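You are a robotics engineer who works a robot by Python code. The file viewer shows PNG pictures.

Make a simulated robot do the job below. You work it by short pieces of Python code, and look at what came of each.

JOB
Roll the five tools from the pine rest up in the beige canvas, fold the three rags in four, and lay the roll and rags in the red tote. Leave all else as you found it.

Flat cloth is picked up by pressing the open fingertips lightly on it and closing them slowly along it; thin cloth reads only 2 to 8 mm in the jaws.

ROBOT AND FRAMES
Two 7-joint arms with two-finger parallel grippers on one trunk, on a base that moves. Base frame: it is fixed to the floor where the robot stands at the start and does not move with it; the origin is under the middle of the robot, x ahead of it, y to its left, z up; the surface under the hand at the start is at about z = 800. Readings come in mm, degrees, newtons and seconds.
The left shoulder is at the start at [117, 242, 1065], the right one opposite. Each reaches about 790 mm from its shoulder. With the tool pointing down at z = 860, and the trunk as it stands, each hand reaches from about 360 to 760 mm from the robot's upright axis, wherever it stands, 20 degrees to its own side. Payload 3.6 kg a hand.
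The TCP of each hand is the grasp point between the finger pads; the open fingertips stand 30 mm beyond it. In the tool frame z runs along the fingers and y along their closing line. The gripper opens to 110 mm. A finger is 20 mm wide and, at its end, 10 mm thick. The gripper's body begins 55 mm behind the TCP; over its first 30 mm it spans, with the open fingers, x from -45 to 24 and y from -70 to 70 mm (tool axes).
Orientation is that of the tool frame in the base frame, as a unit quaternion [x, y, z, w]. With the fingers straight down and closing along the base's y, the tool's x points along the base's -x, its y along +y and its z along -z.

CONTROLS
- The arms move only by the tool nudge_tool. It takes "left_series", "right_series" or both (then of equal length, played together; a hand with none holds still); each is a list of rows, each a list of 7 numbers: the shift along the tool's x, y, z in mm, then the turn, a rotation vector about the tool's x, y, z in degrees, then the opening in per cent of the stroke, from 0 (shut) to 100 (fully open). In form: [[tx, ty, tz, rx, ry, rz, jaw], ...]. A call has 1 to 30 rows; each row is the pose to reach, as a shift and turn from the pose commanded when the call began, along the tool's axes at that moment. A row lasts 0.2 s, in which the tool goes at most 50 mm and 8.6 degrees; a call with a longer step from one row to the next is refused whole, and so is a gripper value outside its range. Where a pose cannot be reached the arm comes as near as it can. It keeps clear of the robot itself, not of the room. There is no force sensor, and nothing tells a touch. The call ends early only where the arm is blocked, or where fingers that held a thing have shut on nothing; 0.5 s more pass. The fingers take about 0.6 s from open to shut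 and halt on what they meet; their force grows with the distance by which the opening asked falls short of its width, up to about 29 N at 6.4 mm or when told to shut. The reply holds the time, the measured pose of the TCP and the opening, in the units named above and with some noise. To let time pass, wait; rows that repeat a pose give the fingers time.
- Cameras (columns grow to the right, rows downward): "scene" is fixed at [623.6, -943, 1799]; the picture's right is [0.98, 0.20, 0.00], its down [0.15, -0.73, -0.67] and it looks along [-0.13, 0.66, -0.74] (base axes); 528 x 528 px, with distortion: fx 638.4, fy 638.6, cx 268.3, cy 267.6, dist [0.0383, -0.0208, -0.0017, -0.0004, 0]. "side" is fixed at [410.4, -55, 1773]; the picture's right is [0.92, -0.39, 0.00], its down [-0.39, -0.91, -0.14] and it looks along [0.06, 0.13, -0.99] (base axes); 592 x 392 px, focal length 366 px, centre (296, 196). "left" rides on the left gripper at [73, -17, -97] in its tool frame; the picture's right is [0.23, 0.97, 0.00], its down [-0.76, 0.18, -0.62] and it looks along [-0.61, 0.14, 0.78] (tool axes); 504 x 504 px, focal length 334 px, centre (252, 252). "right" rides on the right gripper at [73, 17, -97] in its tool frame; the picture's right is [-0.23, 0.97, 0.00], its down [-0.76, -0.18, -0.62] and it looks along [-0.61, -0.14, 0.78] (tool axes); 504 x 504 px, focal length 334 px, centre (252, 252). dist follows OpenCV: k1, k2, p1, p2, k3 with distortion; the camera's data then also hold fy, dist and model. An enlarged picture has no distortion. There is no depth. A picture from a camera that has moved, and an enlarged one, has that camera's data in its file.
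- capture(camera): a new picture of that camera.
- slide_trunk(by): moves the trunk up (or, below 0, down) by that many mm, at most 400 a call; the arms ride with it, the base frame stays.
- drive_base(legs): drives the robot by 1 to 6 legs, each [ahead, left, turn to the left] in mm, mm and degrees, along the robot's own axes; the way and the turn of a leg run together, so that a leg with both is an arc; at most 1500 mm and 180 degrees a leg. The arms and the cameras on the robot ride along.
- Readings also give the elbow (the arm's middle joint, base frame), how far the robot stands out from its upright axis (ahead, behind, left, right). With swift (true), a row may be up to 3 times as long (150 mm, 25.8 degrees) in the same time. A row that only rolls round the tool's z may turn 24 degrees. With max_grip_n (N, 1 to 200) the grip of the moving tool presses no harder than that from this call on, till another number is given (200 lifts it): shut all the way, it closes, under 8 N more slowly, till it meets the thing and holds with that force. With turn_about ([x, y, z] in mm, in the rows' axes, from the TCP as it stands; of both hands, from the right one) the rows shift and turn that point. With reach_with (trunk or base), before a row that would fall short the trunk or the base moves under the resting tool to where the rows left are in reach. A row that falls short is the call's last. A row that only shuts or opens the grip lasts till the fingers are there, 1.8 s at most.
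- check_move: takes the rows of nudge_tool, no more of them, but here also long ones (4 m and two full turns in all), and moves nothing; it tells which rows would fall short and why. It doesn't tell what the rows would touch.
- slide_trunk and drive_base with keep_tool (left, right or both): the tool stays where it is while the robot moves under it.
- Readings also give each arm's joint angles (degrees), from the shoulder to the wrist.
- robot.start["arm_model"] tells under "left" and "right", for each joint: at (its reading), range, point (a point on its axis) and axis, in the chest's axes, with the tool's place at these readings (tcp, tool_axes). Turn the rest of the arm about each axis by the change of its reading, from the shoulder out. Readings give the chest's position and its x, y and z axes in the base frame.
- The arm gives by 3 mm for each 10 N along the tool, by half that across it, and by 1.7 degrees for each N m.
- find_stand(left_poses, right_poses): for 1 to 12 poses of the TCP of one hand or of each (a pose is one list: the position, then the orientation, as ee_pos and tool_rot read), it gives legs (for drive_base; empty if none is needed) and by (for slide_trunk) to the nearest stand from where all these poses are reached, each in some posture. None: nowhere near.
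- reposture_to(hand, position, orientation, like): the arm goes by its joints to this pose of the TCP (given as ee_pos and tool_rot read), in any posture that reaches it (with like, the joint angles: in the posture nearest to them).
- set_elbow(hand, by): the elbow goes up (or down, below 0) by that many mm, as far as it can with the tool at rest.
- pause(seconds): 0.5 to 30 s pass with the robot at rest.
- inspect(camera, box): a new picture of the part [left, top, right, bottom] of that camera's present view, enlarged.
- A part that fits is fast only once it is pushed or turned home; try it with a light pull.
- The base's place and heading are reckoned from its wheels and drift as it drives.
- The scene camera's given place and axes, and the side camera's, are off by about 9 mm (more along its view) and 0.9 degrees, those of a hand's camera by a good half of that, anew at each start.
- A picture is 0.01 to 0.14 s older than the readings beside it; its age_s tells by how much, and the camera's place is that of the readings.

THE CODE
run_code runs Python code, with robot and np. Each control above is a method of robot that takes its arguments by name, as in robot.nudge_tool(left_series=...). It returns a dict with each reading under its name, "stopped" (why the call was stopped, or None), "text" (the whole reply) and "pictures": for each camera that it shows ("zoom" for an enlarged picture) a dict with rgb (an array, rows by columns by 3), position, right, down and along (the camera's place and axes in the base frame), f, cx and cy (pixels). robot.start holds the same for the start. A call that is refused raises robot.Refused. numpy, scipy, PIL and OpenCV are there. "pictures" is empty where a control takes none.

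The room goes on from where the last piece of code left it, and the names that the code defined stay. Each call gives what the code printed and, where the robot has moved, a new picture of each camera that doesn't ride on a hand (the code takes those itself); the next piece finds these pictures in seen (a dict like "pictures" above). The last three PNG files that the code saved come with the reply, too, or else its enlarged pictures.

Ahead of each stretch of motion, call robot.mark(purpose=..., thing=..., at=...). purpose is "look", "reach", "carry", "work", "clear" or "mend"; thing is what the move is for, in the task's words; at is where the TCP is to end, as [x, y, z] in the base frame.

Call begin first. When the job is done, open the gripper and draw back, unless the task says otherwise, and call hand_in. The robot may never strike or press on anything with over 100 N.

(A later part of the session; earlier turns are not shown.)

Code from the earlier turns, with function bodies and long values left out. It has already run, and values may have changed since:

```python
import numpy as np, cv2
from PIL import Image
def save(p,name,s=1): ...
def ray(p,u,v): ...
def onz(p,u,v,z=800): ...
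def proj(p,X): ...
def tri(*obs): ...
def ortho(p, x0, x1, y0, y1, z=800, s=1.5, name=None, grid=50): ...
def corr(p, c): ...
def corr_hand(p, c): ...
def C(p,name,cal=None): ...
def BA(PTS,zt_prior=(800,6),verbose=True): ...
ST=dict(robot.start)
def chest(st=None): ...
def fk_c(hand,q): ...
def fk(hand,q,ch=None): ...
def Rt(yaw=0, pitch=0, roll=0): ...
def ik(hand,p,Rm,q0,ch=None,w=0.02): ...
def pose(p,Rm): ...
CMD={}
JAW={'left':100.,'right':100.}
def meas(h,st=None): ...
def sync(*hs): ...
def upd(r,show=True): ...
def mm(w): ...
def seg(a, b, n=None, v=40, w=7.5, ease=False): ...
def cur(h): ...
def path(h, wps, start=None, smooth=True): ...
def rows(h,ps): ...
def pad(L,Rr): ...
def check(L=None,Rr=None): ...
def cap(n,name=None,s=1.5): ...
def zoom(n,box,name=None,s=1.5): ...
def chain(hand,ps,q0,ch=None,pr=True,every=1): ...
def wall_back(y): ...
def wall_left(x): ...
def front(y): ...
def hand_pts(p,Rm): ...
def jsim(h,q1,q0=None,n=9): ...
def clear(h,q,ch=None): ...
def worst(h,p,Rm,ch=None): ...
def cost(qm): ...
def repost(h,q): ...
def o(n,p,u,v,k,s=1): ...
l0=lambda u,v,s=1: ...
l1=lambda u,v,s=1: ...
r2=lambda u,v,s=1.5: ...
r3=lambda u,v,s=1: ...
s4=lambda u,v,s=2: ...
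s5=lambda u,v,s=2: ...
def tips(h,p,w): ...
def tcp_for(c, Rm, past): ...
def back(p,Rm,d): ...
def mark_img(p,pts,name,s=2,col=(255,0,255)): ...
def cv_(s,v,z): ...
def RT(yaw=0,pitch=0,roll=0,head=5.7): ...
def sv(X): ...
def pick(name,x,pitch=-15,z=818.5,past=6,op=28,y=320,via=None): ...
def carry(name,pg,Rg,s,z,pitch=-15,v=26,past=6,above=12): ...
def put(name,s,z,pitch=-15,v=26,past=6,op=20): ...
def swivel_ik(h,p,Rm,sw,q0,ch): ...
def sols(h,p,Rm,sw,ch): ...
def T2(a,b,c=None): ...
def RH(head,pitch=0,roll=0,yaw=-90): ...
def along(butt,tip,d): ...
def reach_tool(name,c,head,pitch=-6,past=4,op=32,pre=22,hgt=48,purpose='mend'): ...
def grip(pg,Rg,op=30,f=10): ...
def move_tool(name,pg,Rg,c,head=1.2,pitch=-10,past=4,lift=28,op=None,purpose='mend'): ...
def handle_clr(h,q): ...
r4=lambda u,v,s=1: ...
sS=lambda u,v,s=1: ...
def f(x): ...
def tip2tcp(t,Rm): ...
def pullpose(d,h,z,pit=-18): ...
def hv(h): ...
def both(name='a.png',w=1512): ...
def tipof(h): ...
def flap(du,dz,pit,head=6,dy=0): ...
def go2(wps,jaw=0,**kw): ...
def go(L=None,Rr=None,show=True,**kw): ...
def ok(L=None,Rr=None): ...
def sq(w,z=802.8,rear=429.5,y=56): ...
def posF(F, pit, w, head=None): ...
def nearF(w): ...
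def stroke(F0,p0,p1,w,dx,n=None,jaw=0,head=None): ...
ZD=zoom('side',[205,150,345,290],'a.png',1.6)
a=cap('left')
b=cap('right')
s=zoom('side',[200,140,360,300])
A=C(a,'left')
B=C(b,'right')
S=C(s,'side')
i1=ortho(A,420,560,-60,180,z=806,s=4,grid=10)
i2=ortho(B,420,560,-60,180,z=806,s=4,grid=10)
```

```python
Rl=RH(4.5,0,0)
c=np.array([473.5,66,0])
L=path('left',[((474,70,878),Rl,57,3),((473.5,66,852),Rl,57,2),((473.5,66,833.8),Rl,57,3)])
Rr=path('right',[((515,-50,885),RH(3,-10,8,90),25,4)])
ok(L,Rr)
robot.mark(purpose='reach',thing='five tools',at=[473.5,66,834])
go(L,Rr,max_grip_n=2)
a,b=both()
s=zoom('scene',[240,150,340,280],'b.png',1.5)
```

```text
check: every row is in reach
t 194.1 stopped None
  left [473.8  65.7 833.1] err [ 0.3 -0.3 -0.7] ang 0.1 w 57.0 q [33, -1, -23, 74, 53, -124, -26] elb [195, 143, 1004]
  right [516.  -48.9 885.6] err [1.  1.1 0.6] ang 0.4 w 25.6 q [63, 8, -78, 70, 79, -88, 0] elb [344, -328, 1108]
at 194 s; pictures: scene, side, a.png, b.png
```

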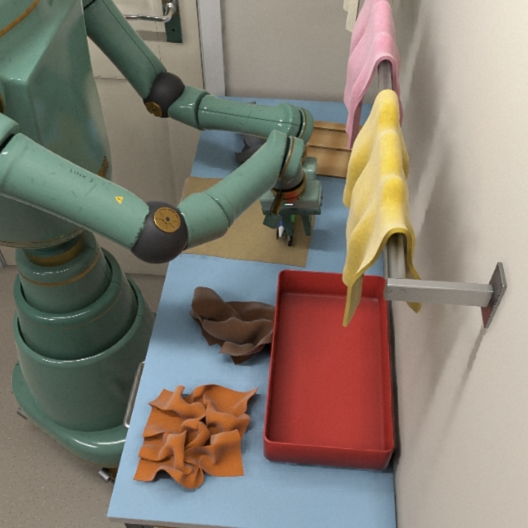

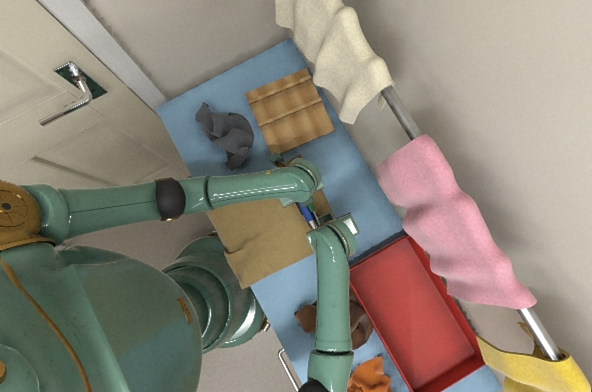

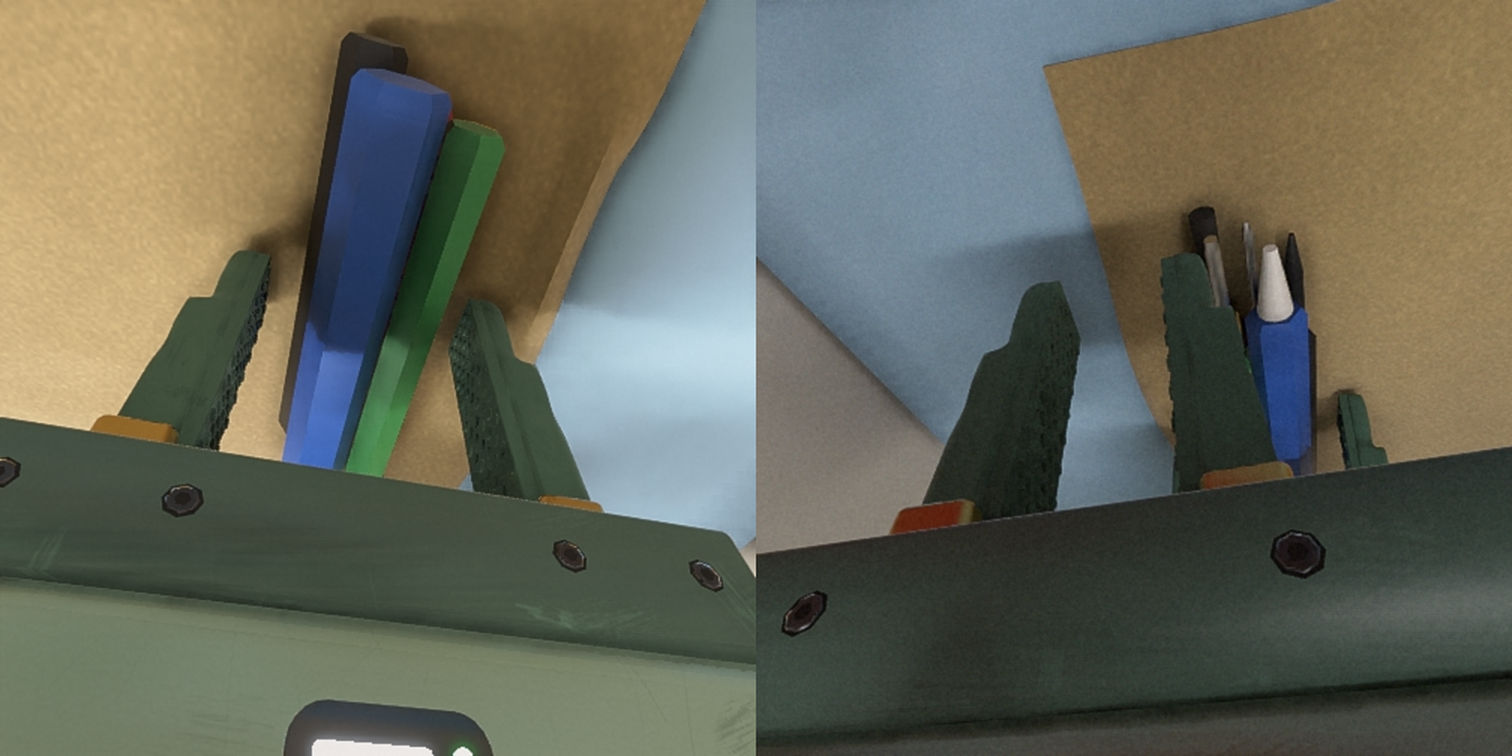

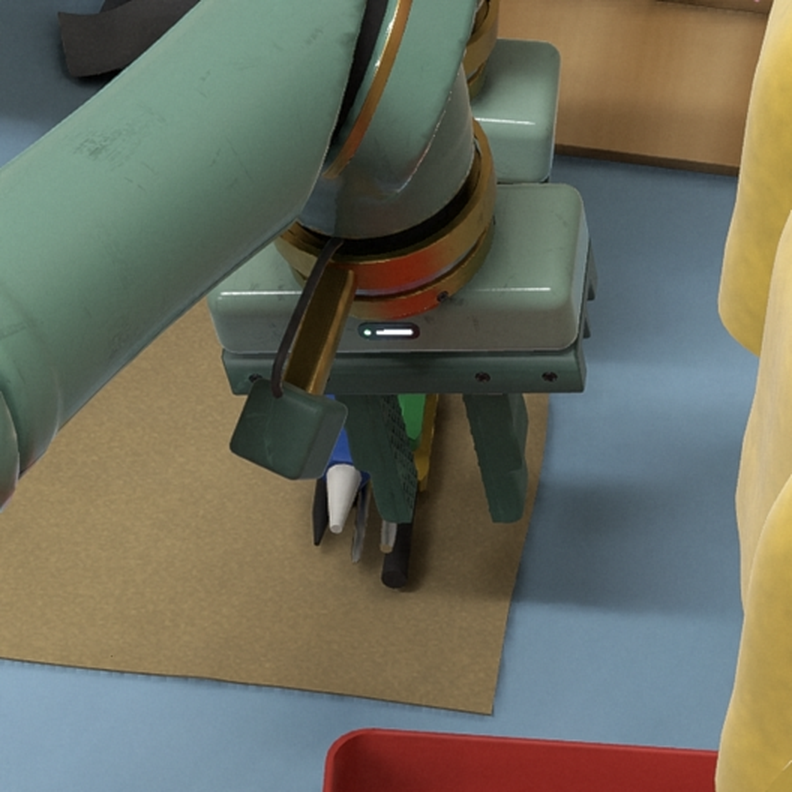

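```python
c0=np.array([473.5,66,834.0])
u=hv(4.5)
L=path('left',[(c0-2*u,Rl,46,3),(c0-22*u,Rl,46,5)])
robot.mark(purpose='work',thing='five tools',at=list(c0-62*u))
go(L,None,max_grip_n=2)
a,b=both()
```

```text
t 196.2 stopped None
  left [451.1  64.5 834.2] err [-0.5  0.2  0.2] ang 0.1 w 44.2 q [28, 0, -22, 80, 54, -128, -23] elb [174, 142, 991]
  right [516.  -49.  885.6] err [1.  1.  0.6] ang 0.4 w 25.6 q [63, 8, -78, 70, 79, -88, 0] elb [344, -328, 1108]
at 196 s; pictures: scene, side, a.png
```

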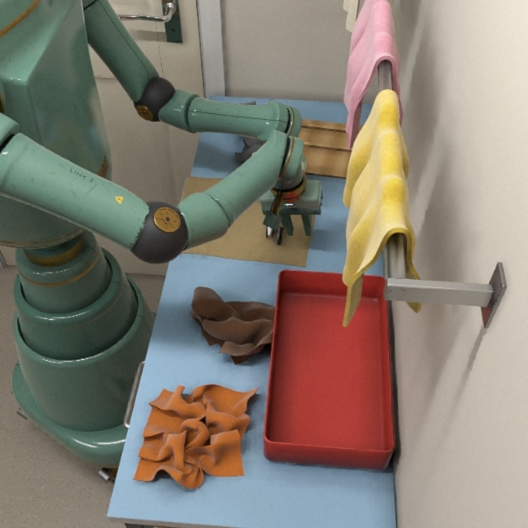

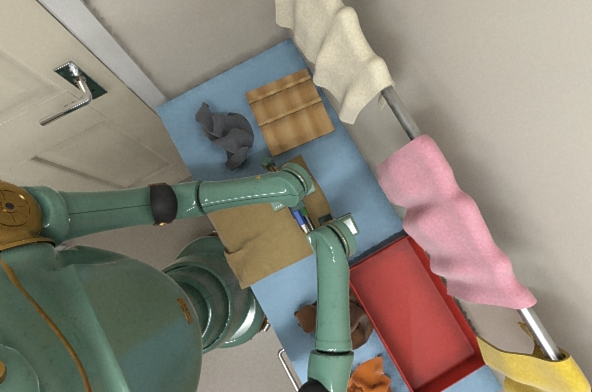

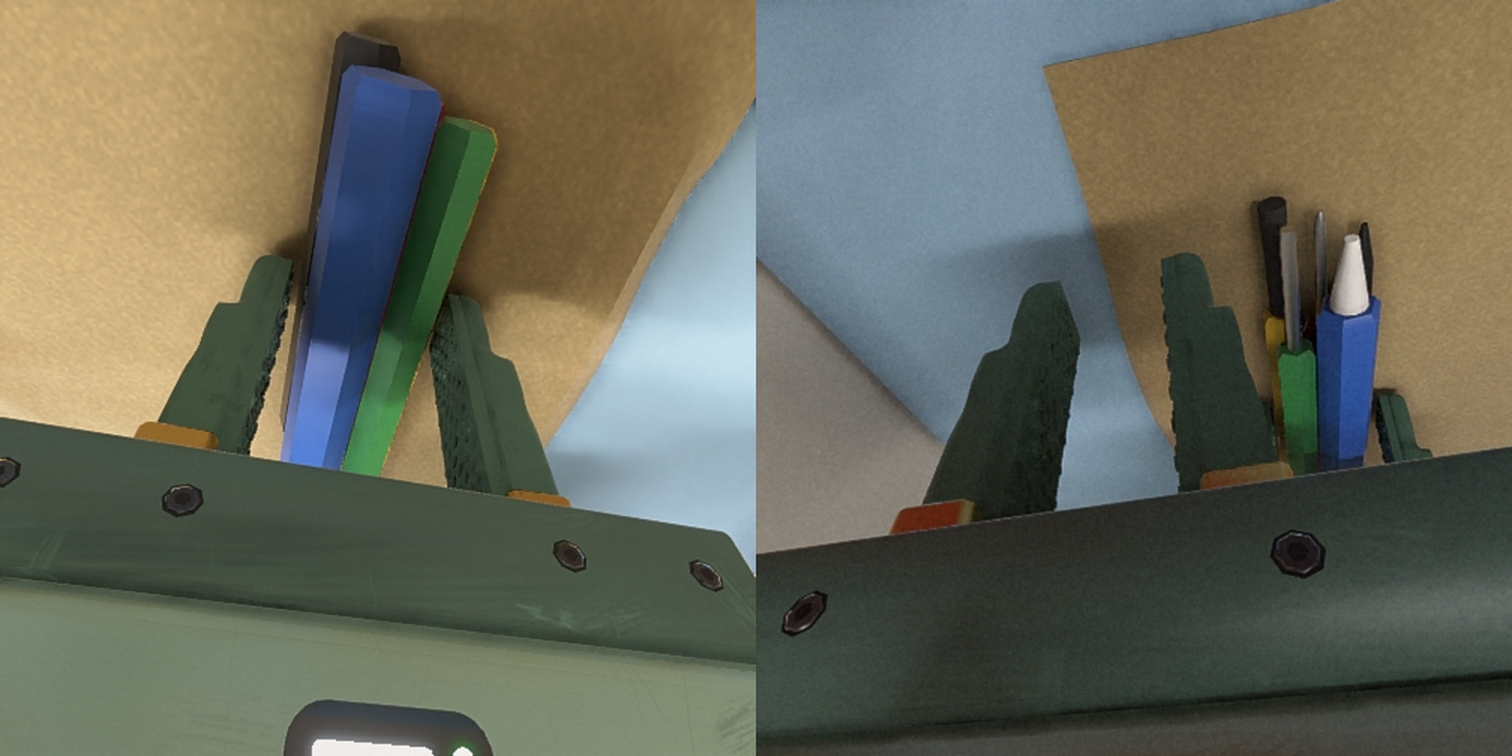

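```python
L=path('left',[(c0-62*u,Rl,46,8)])
go(L,None,max_grip_n=2)
a=cap('left','b.png')
robot.mark(purpose='reach',thing='beige canvas',at=[515,108,870])
L=path('left',[(c0-61*u+[0,0,1],Rl,56,2),(c0-61*u+[0,0,45],Rl,56,2),((505,108,880),RH(6,-6,-4),25,4)])
ok(L,None)
go(L,None,max_grip_n=12)
a,b=both()
```

```text
t 198.1 stopped None
  left [411.5  60.9 833.4] err [-0.2 -0.2 -0.6] ang 0.2 w 44.2 q [21, 0, -22, 91, 55, -134, -20] elb [137, 139, 974]
  right [515.9 -48.9 885.6] err [0.9 1.1 0.6] ang 0.4 w 25.6 q [63, 8, -78, 70, 79, -88, 0] elb [344, -328, 1108]
check: every row is in reach
t 200.8 stopped None
  left [504.9 108.3 879.7] err [-0.1  0.3 -0.3] ang 0.2 w 28.2 q [35, 4, -18, 79, 58, -124, -28] elb [204, 169, 1011]
  right [516.  -48.9 885.5] err [1.  1.1 0.5] ang 0.4 w 25.6 q [63, 8, -78, 70, 79, -88, 0] elb [344, -328, 1108]
at 201 s; pictures: scene, side, b.png, a.png
```

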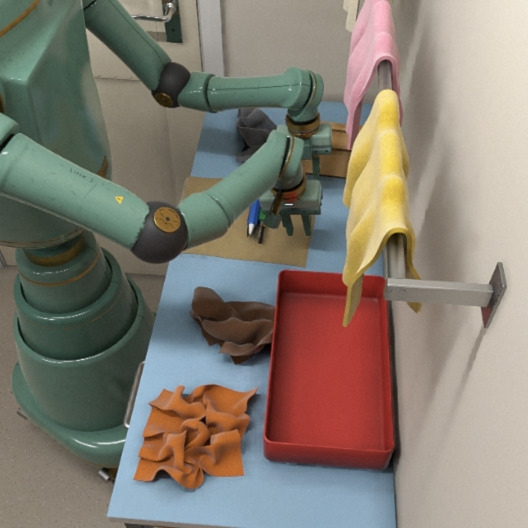

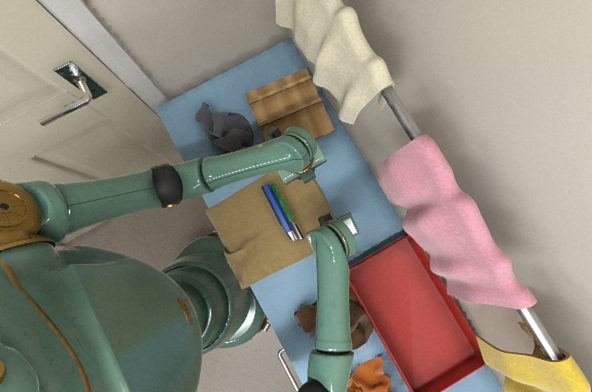

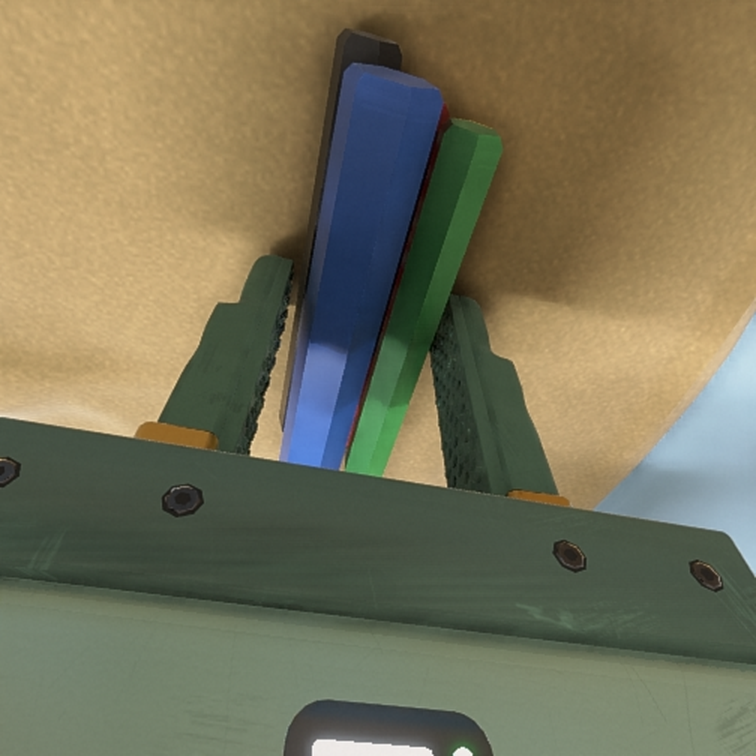

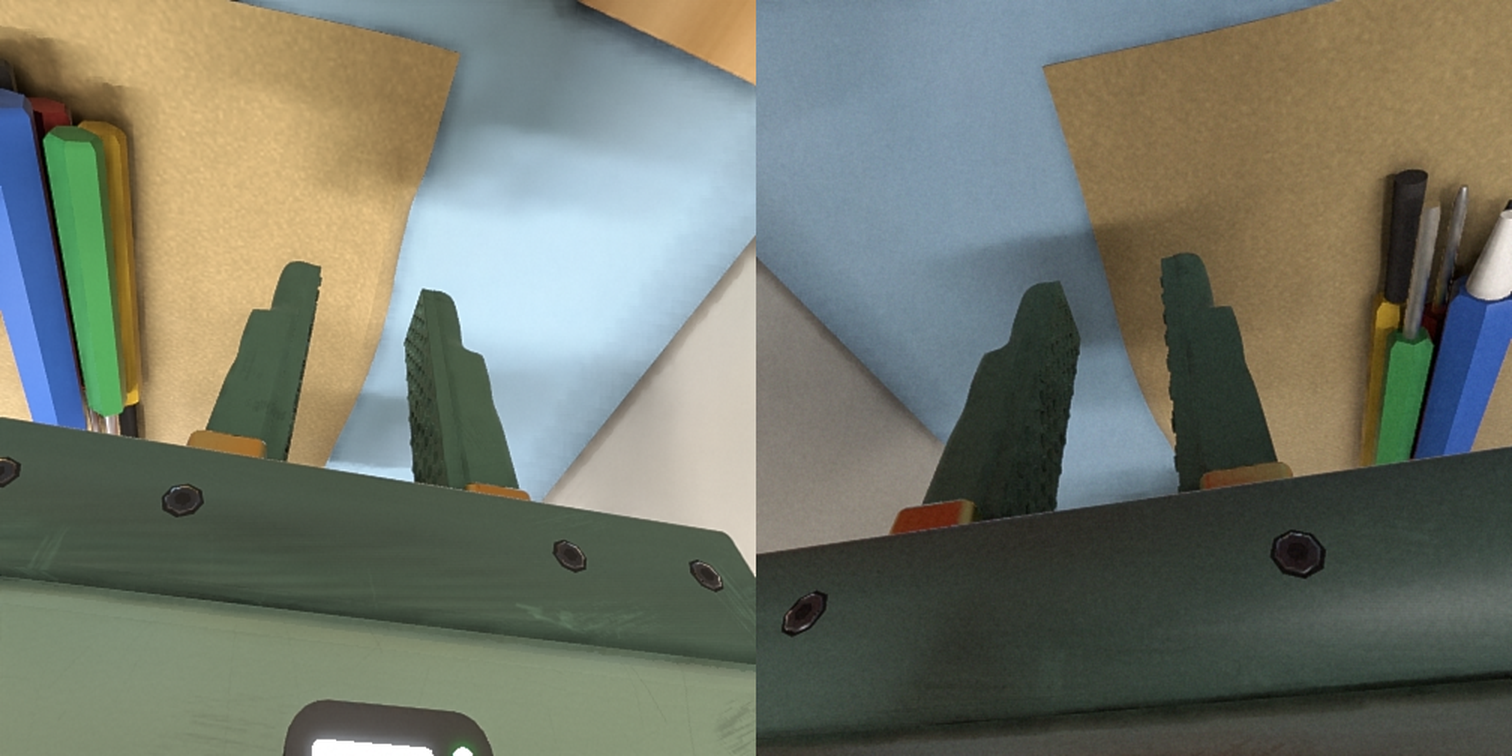

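```python
print(ST['trunk travel left (down, up)'],ST['chest position'],ST['chest axes'])
A=C(a,'left');B=C(b,'right')
i1=ortho(A,380,560,-110,190,z=800,s=3.2,grid=10)
i2=ortho(B,380,560,-110,190,z=800,s=3.2,grid=10)
Image.fromarray(np.vstack([i1,i2])).save('a.png')
s=zoom('side',[190,130,370,310]);S=C(s,'side')
ortho(S,180,580,-160,220,z=800,s=2.5,name='b.png')
```

```text
[-382.0, 381.0] [30.0, -101.4, 1268.5] [[0.9911, 0.1025, -0.0847], [-0.1029, 0.9947, -0.0001], [0.0842, 0.0088, 0.9964]]
at 201 s; pictures: a.png, b.png
```

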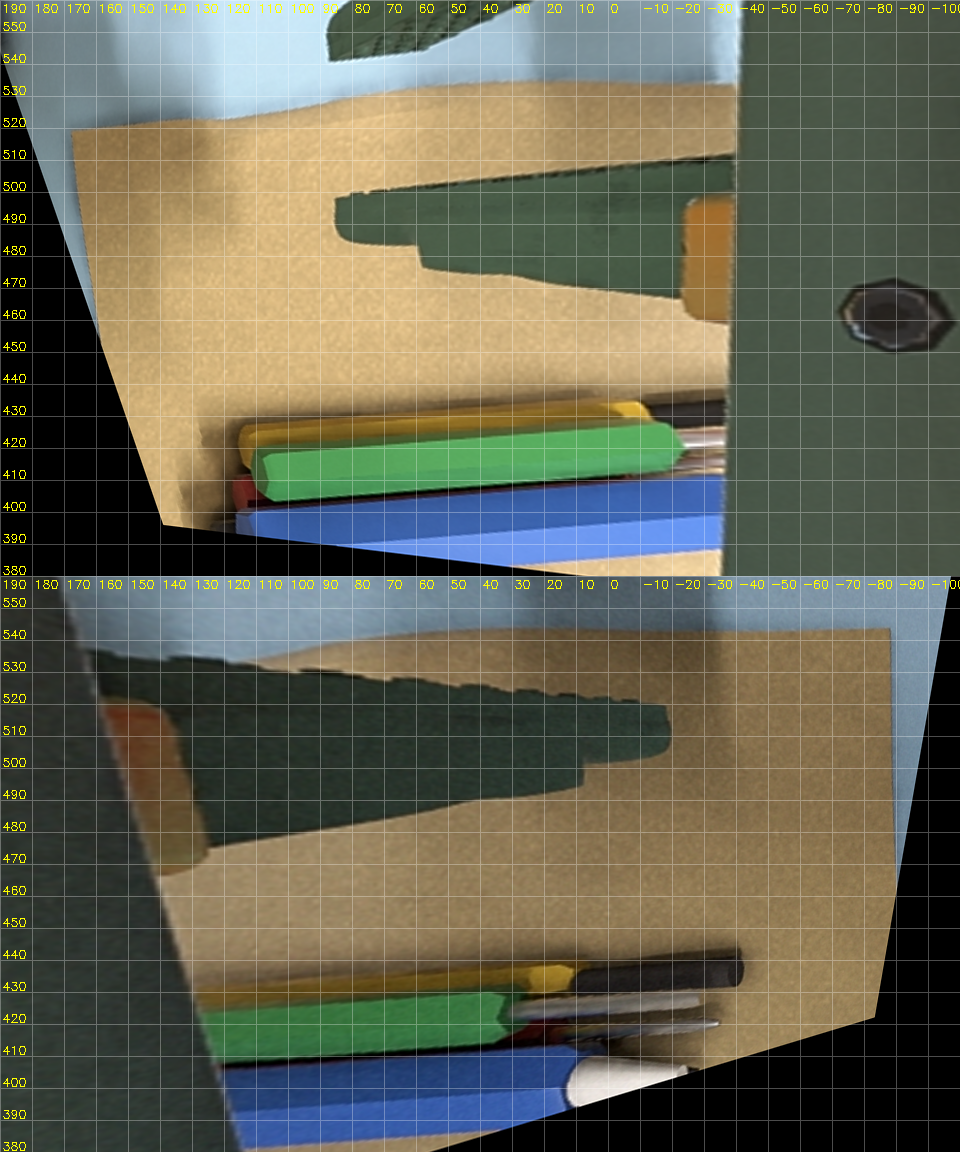

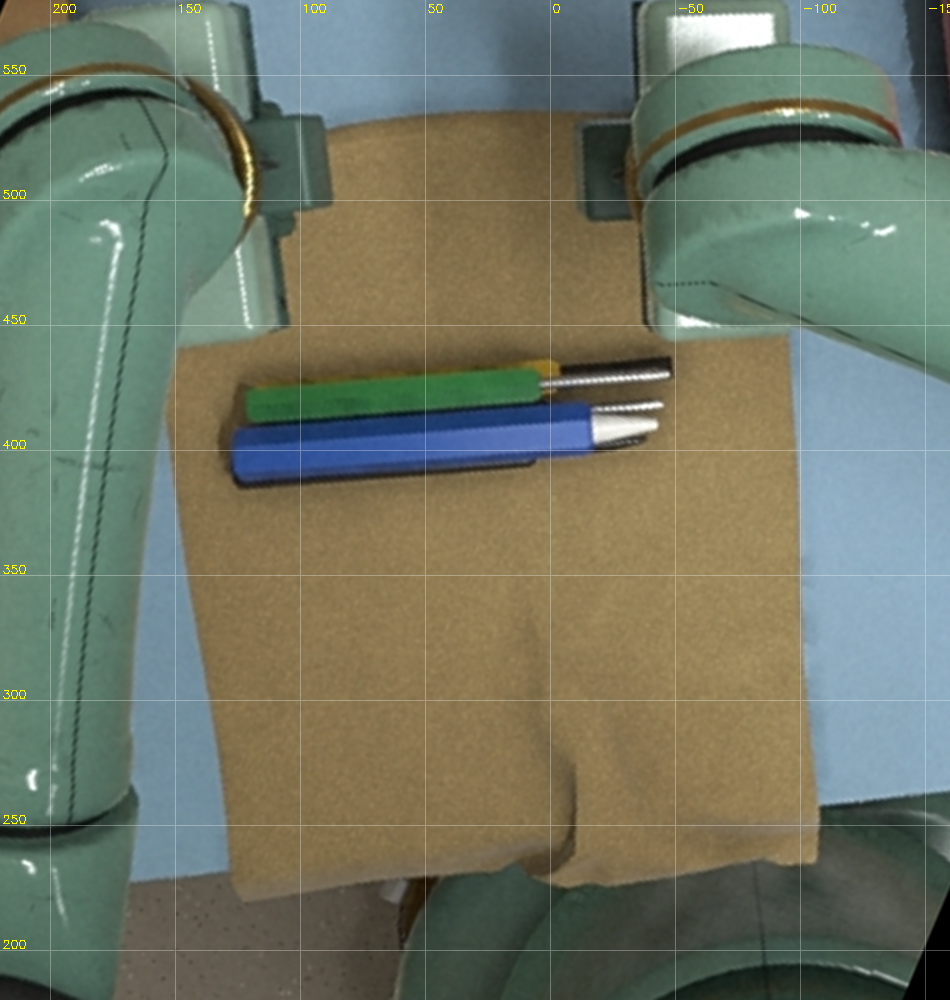

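```python
c_,Rc_=chest()
def test(dz):
    ch=(c_+[0,0,dz],Rc_)
    print('--- trunk',dz)
    tl=np.array([523,106,798]);tr=np.array([539,-32,802])
    for h,t,yaw,rl,hh in(('left',tl,-90,-4,7),('right',tr,90,6,2)):
        ps=[]
        for du,dz_,pit in[(0,0,3),(-7,0,3),(0,8,-15),(50,8,-30),(30,70,-30),(-30,85,-30),(-80,50,-30),(-85,5,-30)]:
            Rm=RH(hh,pit,rl,yaw); ps.append((tip2tcp(t+du*hv(5)+[0,0,dz_],Rm),Rm))
        chain(h,ps,ST[h+'_joint angles'],ch)
test(0);test(-60)
```

```text
--- trunk 0
[524, 108, 828] e0.0 [45, 1, -20, 51, 55, -112, -38] elb [247, 160, 1047] wr [533, 123, 1017]
[517, 108, 828] e0.0 [43, 1, -20, 54, 55, -114, -36] elb [240, 161, 1040] wr [526, 122, 1017]
[515, 107, 835] e0.0 [31, 7, -23, 77, 45, -101, -36] elb [184, 183, 1001] wr [465, 114, 1018]
[558, 110, 832] e0.0 [32, 9, -29, 74, 32, -77, -40] elb [184, 192, 1002] wr [462, 110, 996]
[538, 109, 894] e0.0 [29, 9, -24, 89, 37, -95, -35] elb [173, 194, 996] wr [442, 109, 1058]
[478, 103, 909] e0.0 [20, 10, -23, 106, 39, -105, -30] elb [126, 194, 975] wr [382, 103, 1073]
[428, 99, 874] e0.0 [10, 13, -25, 112, 34, -99, -29] elb [74, 206, 965] wr [333, 99, 1038]
[423, 99, 829] e0.0 [9, 15, -28, 105, 28, -88, -31] elb [63, 213, 965] wr [328, 98, 993]
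[541, -35, 832] e4.0 [67, -18, -70, 11, 86, -80, -36] elb [320, -193, 1139] wr [547, -57, 1022]
[534, -36, 832] e0.0 [66, -16, -70, 15, 86, -82, -33] elb [322, -201, 1133] wr [544, -55, 1021]
[531, -35, 839] e0.0 [59, 1, -77, 57, 65, -80, -4] elb [326, -290, 1088] wr [483, -56, 1021]
[574, -31, 836] e0.0 [59, -1, -81, 52, 47, -67, 0] elb [325, -279, 1089] wr [479, -51, 1000]
[554, -33, 898] e0.0 [61, 5, -79, 71, 53, -83, 9] elb [337, -313, 1099] wr [460, -53, 1062]
[494, -38, 913] e0.0 [58, 10, -79, 89, 55, -97, 21] elb [329, -339, 1084] wr [400, -58, 1077]
[444, -42, 878] e0.0 [52, 11, -83, 94, 49, -99, 28] elb [308, -349, 1059] wr [350, -63, 1042]
[439, -43, 833] e0.0 [50, 10, -87, 88, 43, -90, 26] elb [298, -344, 1048] wr [345, -63, 997]
--- trunk -60
[524, 108, 828] e0.0 [45, 0, -15, 63, 62, -130, -27] elb [247, 156, 987] wr [533, 123, 1017]
[517, 108, 828] e0.0 [43, 0, -15, 66, 63, -132, -26] elb [240, 156, 981] wr [526, 122, 1017]
[515, 107, 835] e0.0 [33, 5, -20, 86, 52, -117, -29] elb [192, 178, 945] wr [465, 114, 1018]
[558, 110, 832] e0.0 [33, 9, -26, 84, 37, -92, -36] elb [190, 195, 946] wr [462, 110, 996]
[538, 109, 894] e0.0 [32, 8, -22, 96, 44, -109, -30] elb [188, 188, 944] wr [442, 109, 1058]
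[478, 103, 909] e0.0 [24, 6, -19, 112, 47, -122, -24] elb [148, 179, 922] wr [382, 103, 1073]
[428, 99, 874] e0.0 [14, 10, -22, 119, 42, -116, -24] elb [93, 193, 906] wr [333, 99, 1038]
[423, 99, 829] e0.0 [11, 14, -25, 115, 36, -103, -27] elb [75, 208, 905] wr [328, 98, 993]
[541, -35, 832] e0.0 [68, -6, -70, 38, 91, -96, -16] elb [344, -249, 1077] wr [551, -54, 1021]
[534, -36, 832] e0.0 [67, -5, -71, 42, 92, -97, -13] elb [345, -259, 1072] wr [544, -55, 1021]
[531, -35, 839] e0.0 [63, 4, -75, 68, 72, -91, 3] elb [343, -308, 1048] wr [483, -56, 1021]
[574, -31, 836] e0.0 [63, 3, -80, 64, 54, -79, 5] elb [342, -301, 1048] wr [479, -51, 1000]
[554, -33, 898] e0.0 [67, 7, -77, 78, 62, -93, 13] elb [353, -322, 1065] wr [460, -53, 1062]
[494, -38, 913] e0.0 [65, 11, -79, 95, 65, -105, 27] elb [350, -343, 1057] wr [400, -58, 1077]
[444, -42, 878] e0.0 [60, 12, -83, 102, 61, -108, 35] elb [333, -351, 1031] wr [350, -63, 1042]
[439, -43, 833] e0.0 [57, 12, -87, 97, 53, -101, 33] elb [322, -351, 1016] wr [345, -63, 997]
at 201 s; pictures: none, as the robot has not moved
```

```python
robot.mark(purpose='reach',thing='beige canvas',at=[524,108,828])
r=robot.slide_trunk(by=-36); upd(r,True); sync()
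print(ST['chest position'])
RL=RH(8,3,-4);RR=RH(2,3,6,90)
tl=np.array([523.5,106,798.7]);tr=np.array([539.5,-33,803])
L=path('left',[(tip2tcp(tl+[0,0,8],RL),RL,25,3)]);Rr=path('right',[(tip2tcp(tr+[0,0,8],RR),RR,25,3)])
ok(L,Rr); go(L,Rr,max_grip_n=14)
a,b=both()
```

```text
t 201.9 stopped None
  left [504.6 108.6 843.7] err [ -0.4   0.6 -36.3] ang 0.1 w 25.3 q [37, 9, -25, 82, 64, -123, -23] elb [210, 197, 978]
  right [515.2 -49.1 849.6] err [  0.2   0.9 -35.4] ang 0.4 w 25.6 q [58, 8, -69, 73, 74, -95, 0] elb [336, -327, 1047]
[38.6, -100.7, 1232.9]
check: every row is in reach
t 203.0 stopped None
  left [525.1 107.5 837.3] err [ 0.3 -0.8  0.7] ang 0.3 w 25.3 q [46, 5, -24, 64, 68, -125, -24] elb [250, 179, 1008]
  right [541.8 -36.4 840.5] err [ 0.6 -0.3 -0.3] ang 0.1 w 25.6 q [65, -7, -64, 40, 85, -97, -16] elb [345, -250, 1084]
at 203 s; pictures: scene, side, a.png
```

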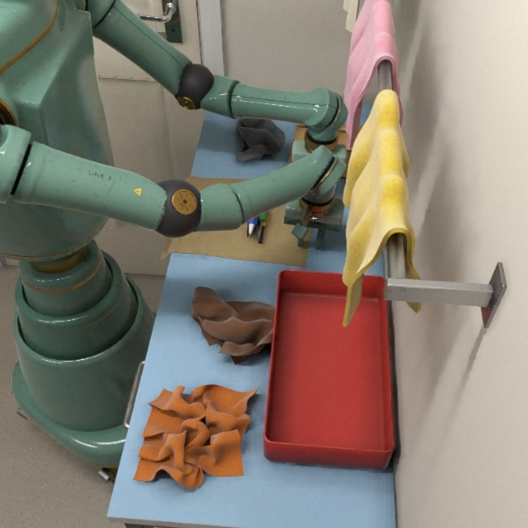

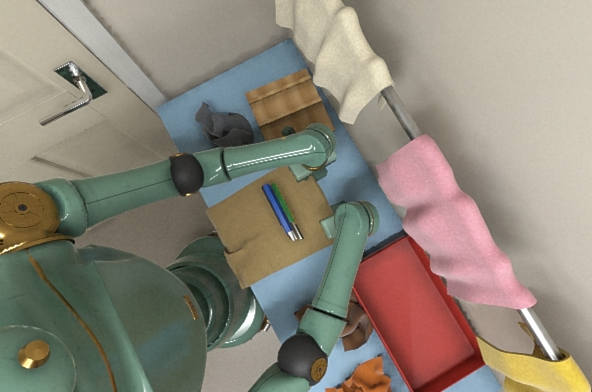

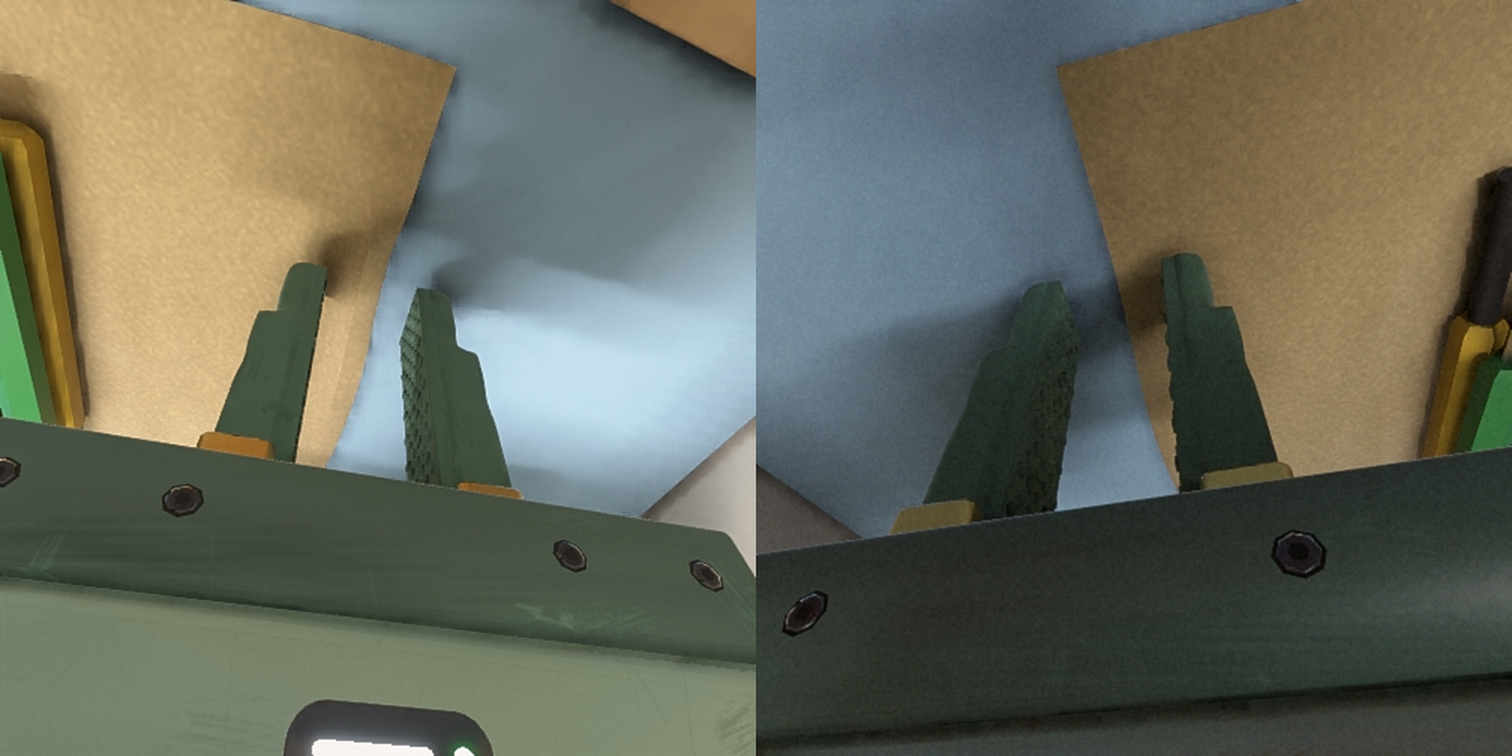

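```python
A=C(a,'left');B=C(b,'right')
print(onz(A,np.array([380/1.5,290/1.5]),799.5), onz(B,np.array([(1122-756)/1.5,295/1.5]),803.5))
tl=np.array([523.5,106,797.0]);tr=np.array([538.5,-33,801.0])
ul=hv(8);ur=hv(2)
L=path('left',[(tip2tcp(tl,RL),RL,25,3),(tip2tcp(tl-7*ul,RL),RL,0,5),(None,None,0,2)],smooth=False)
Rr=path('right',[(tip2tcp(tr,RR),RR,25,3),(tip2tcp(tr-7*ur,RR),RR,0,5),(None,None,0,2)],smooth=False)
go(L,Rr,max_grip_n=14)
a,b=both()
```

```text
Traceback (most recent call last):
  File "code94", line 2, in <module>
    print(onz(A,np.array([380/1.5,290/1.5]),799.5), onz(B,np.array([(1122-756)/1.5,295/1.5]),803.5))
          ~~~^^^^^^^^^^^^^^^^^^^^^^^^^^^^^^^^^^^^^
  File "code2", line 10, in onz
    o,d=ray(p,u,v); return o+d*(z-o[2])/d[2]
        ~~~^^^^^^^
  File "code2", line 7, in ray
    d=np.array(p['along'])+x*np.array(p['right'])+y*np.array(p['down'])
                           ~^~~~~~~~~~~~~~~~~~~~~
ValueError: operands could not be broadcast together with shapes (2,) (3,)
at 203 s; pictures: none, as the robot has not moved
```

```python
print(onz(A,380/1.5,290/1.5,799.5), onz(B,(1122-756)/1.5,295/1.5,803.5))
tl=np.array([523.5,106,797.0]);tr=np.array([538.5,-33,801.0])
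ul=hv(8);ur=hv(2)
L=path('left',[(tip2tcp(tl,RL),RL,25,3),(tip2tcp(tl-7*ul,RL),RL,0,5),(None,None,0,2)],smooth=False)
Rr=path('right',[(tip2tcp(tr,RR),RR,25,3),(tip2tcp(tr-7*ur,RR),RR,0,5),(None,None,0,2)],smooth=False)
go(L,Rr,max_grip_n=14)
a,b=both()
```

```text
[525.1 105.3 799.5] [539.5 -30.2 803.5]
t 205.3 stopped None
  left [519.  106.7 828.8] err [ 1.2 -0.6  1.9] ang 0.1 w 2.6 q [44, 5, -24, 65, 67, -124, -24] elb [244, 180, 1002]
  right [534.9 -35.7 833.3] err [1.7 0.6 2.5] ang 0.3 w 1.9 q [64, -6, -65, 42, 84, -97, -15] elb [342, -255, 1077]
at 205 s; pictures: scene, side, a.png
```

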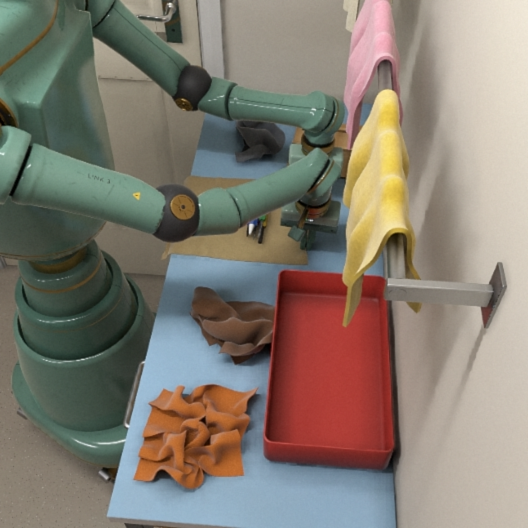

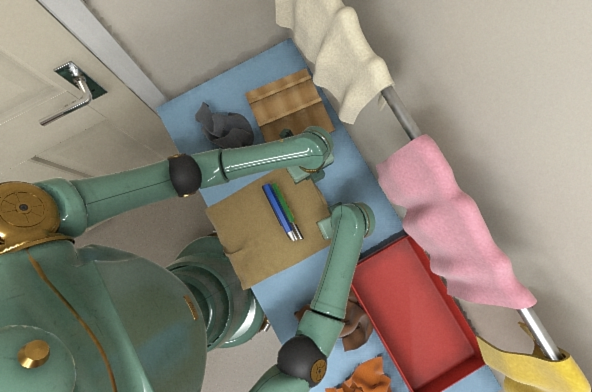

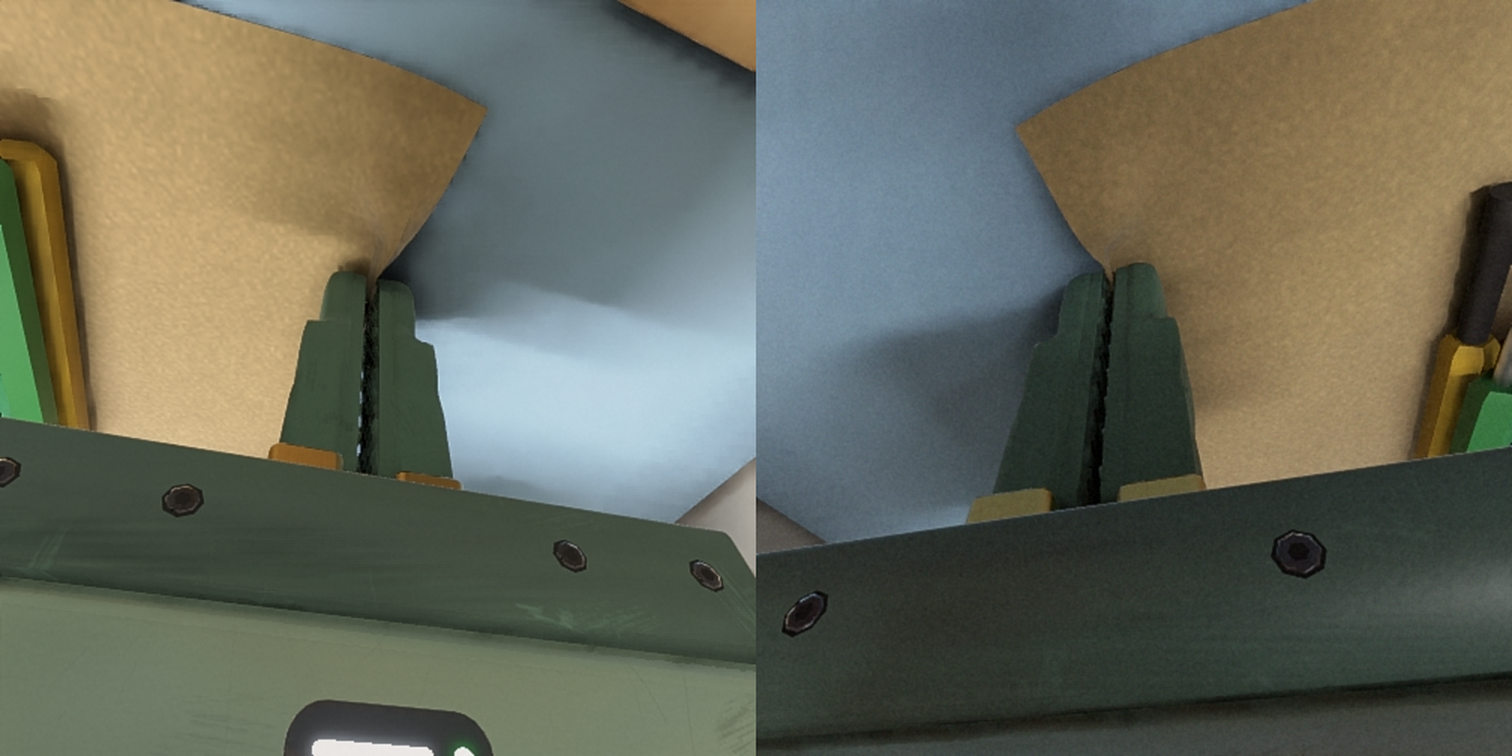

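```python
T0={'left':tl-7*ul+[0,0,1.7],'right':tr-7*ur+[0,0,2.0]}
def flap(du,dz,pit,head=4.5,dy=0):
    out={}
    for h,yaw,rl,hh in(('left',-90,-4,head+2),('right',90,6,head-2)):
        Rm=RH(hh,pit,rl,yaw); out[h]=(tip2tcp(T0[h]+du*hv(head)+[0,dy,dz],Rm),Rm)
    return out
robot.mark(purpose='work',thing='beige canvas',at=list(flap(58,7,-28)['left'][0]))
go2([(flap(2,6,-5),2),(flap(30,7,-18),5),(flap(58,7,-28),6)],max_grip_n=14)
a,b=both()
s=zoom('side',[190,130,370,310]);S=C(s,'side')
_=ortho(S,200,620,-160,220,z=800,s=2.4,name='b.png')
```

```text
t 208.4 stopped None
  left [560.6 109.7 832.5] err [ 0.4 -0.1  0.4] ang 0.2 w 2.6 q [36, 13, -32, 81, 40, -88, -33] elb [200, 212, 975]
  right [575.6 -32.  835.9] err [ 0.2  0.1 -0.4] ang 0.4 w 1.9 q [60, 2, -74, 62, 50, -78, 0] elb [336, -295, 1052]
at 208 s; pictures: scene, side, a.png, b.png
```

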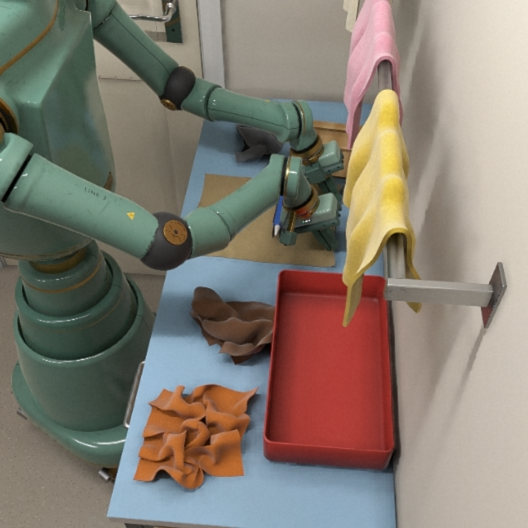

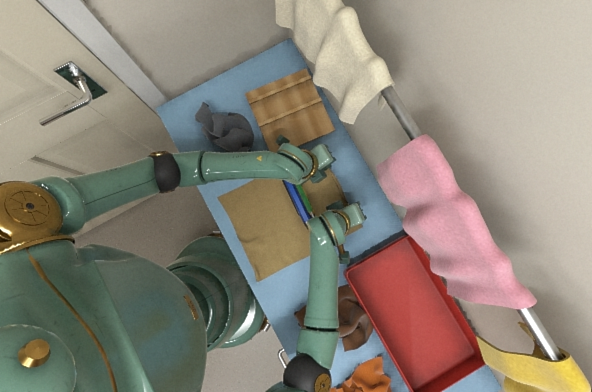

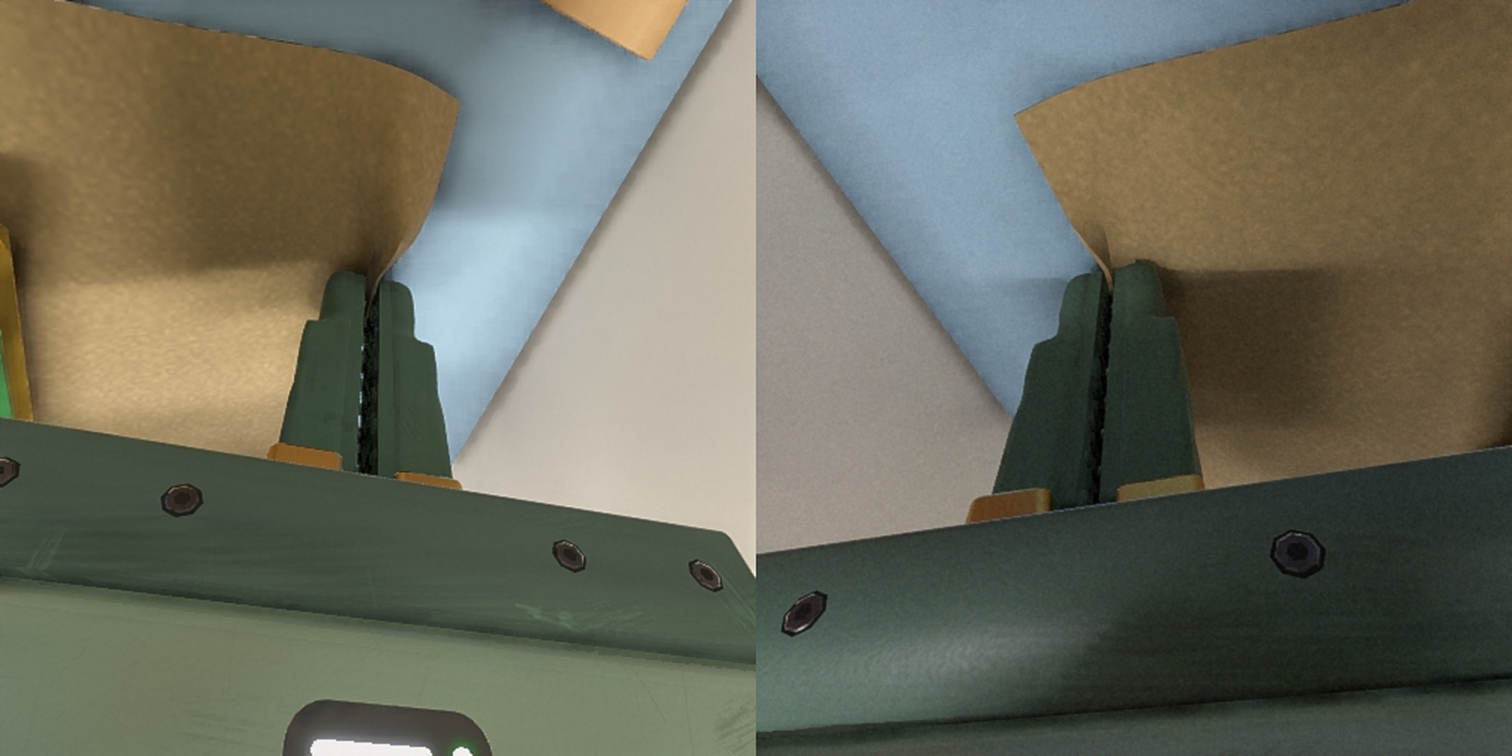

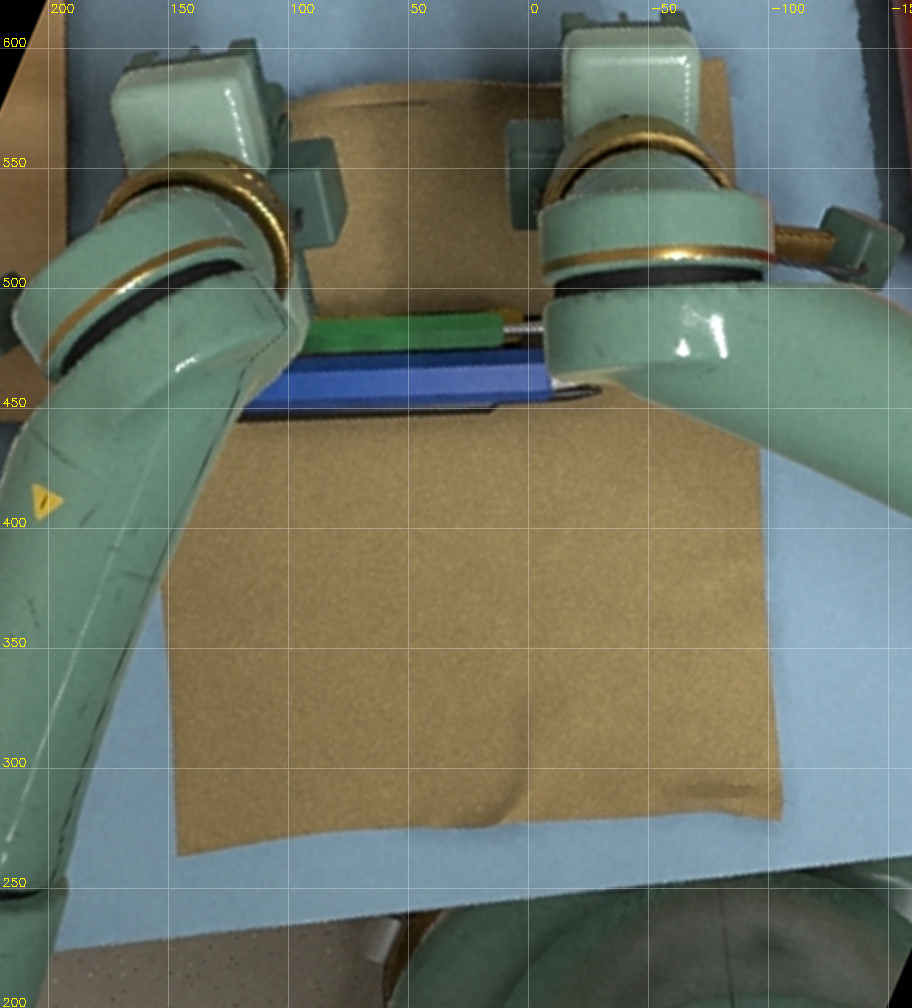

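```python
W=[(flap(75-29,40,-28),2),(flap(50-29,69,-28),2),(flap(15-29,84,-30),2),(flap(-20-29,84,-32),2),(flap(-48-29,69,-35),2)]
robot.mark(purpose='work',thing='beige canvas',at=list(flap(-54-29,9,-38)['left'][0]))
go2(W,max_grip_n=14)
a,b=both()
s=zoom('scene',[220,150,340,290],'b.png',1.5)
```

```text
t 210.8 stopped None
  left [423.   98.3 892.4] err [ 0.5 -0.4  0.2] ang 0.4 w 2.6 q [14, 21, -31, 123, 38, -106, -17] elb [88, 245, 940]
  right [437.5 -42.7 896. ] err [-0.2 -0.1 -0.4] ang 0.2 w 1.9 q [51, 12, -78, 105, 50, -114, 33] elb [310, -350, 1016]
at 211 s; pictures: scene, side, a.png, b.png
```

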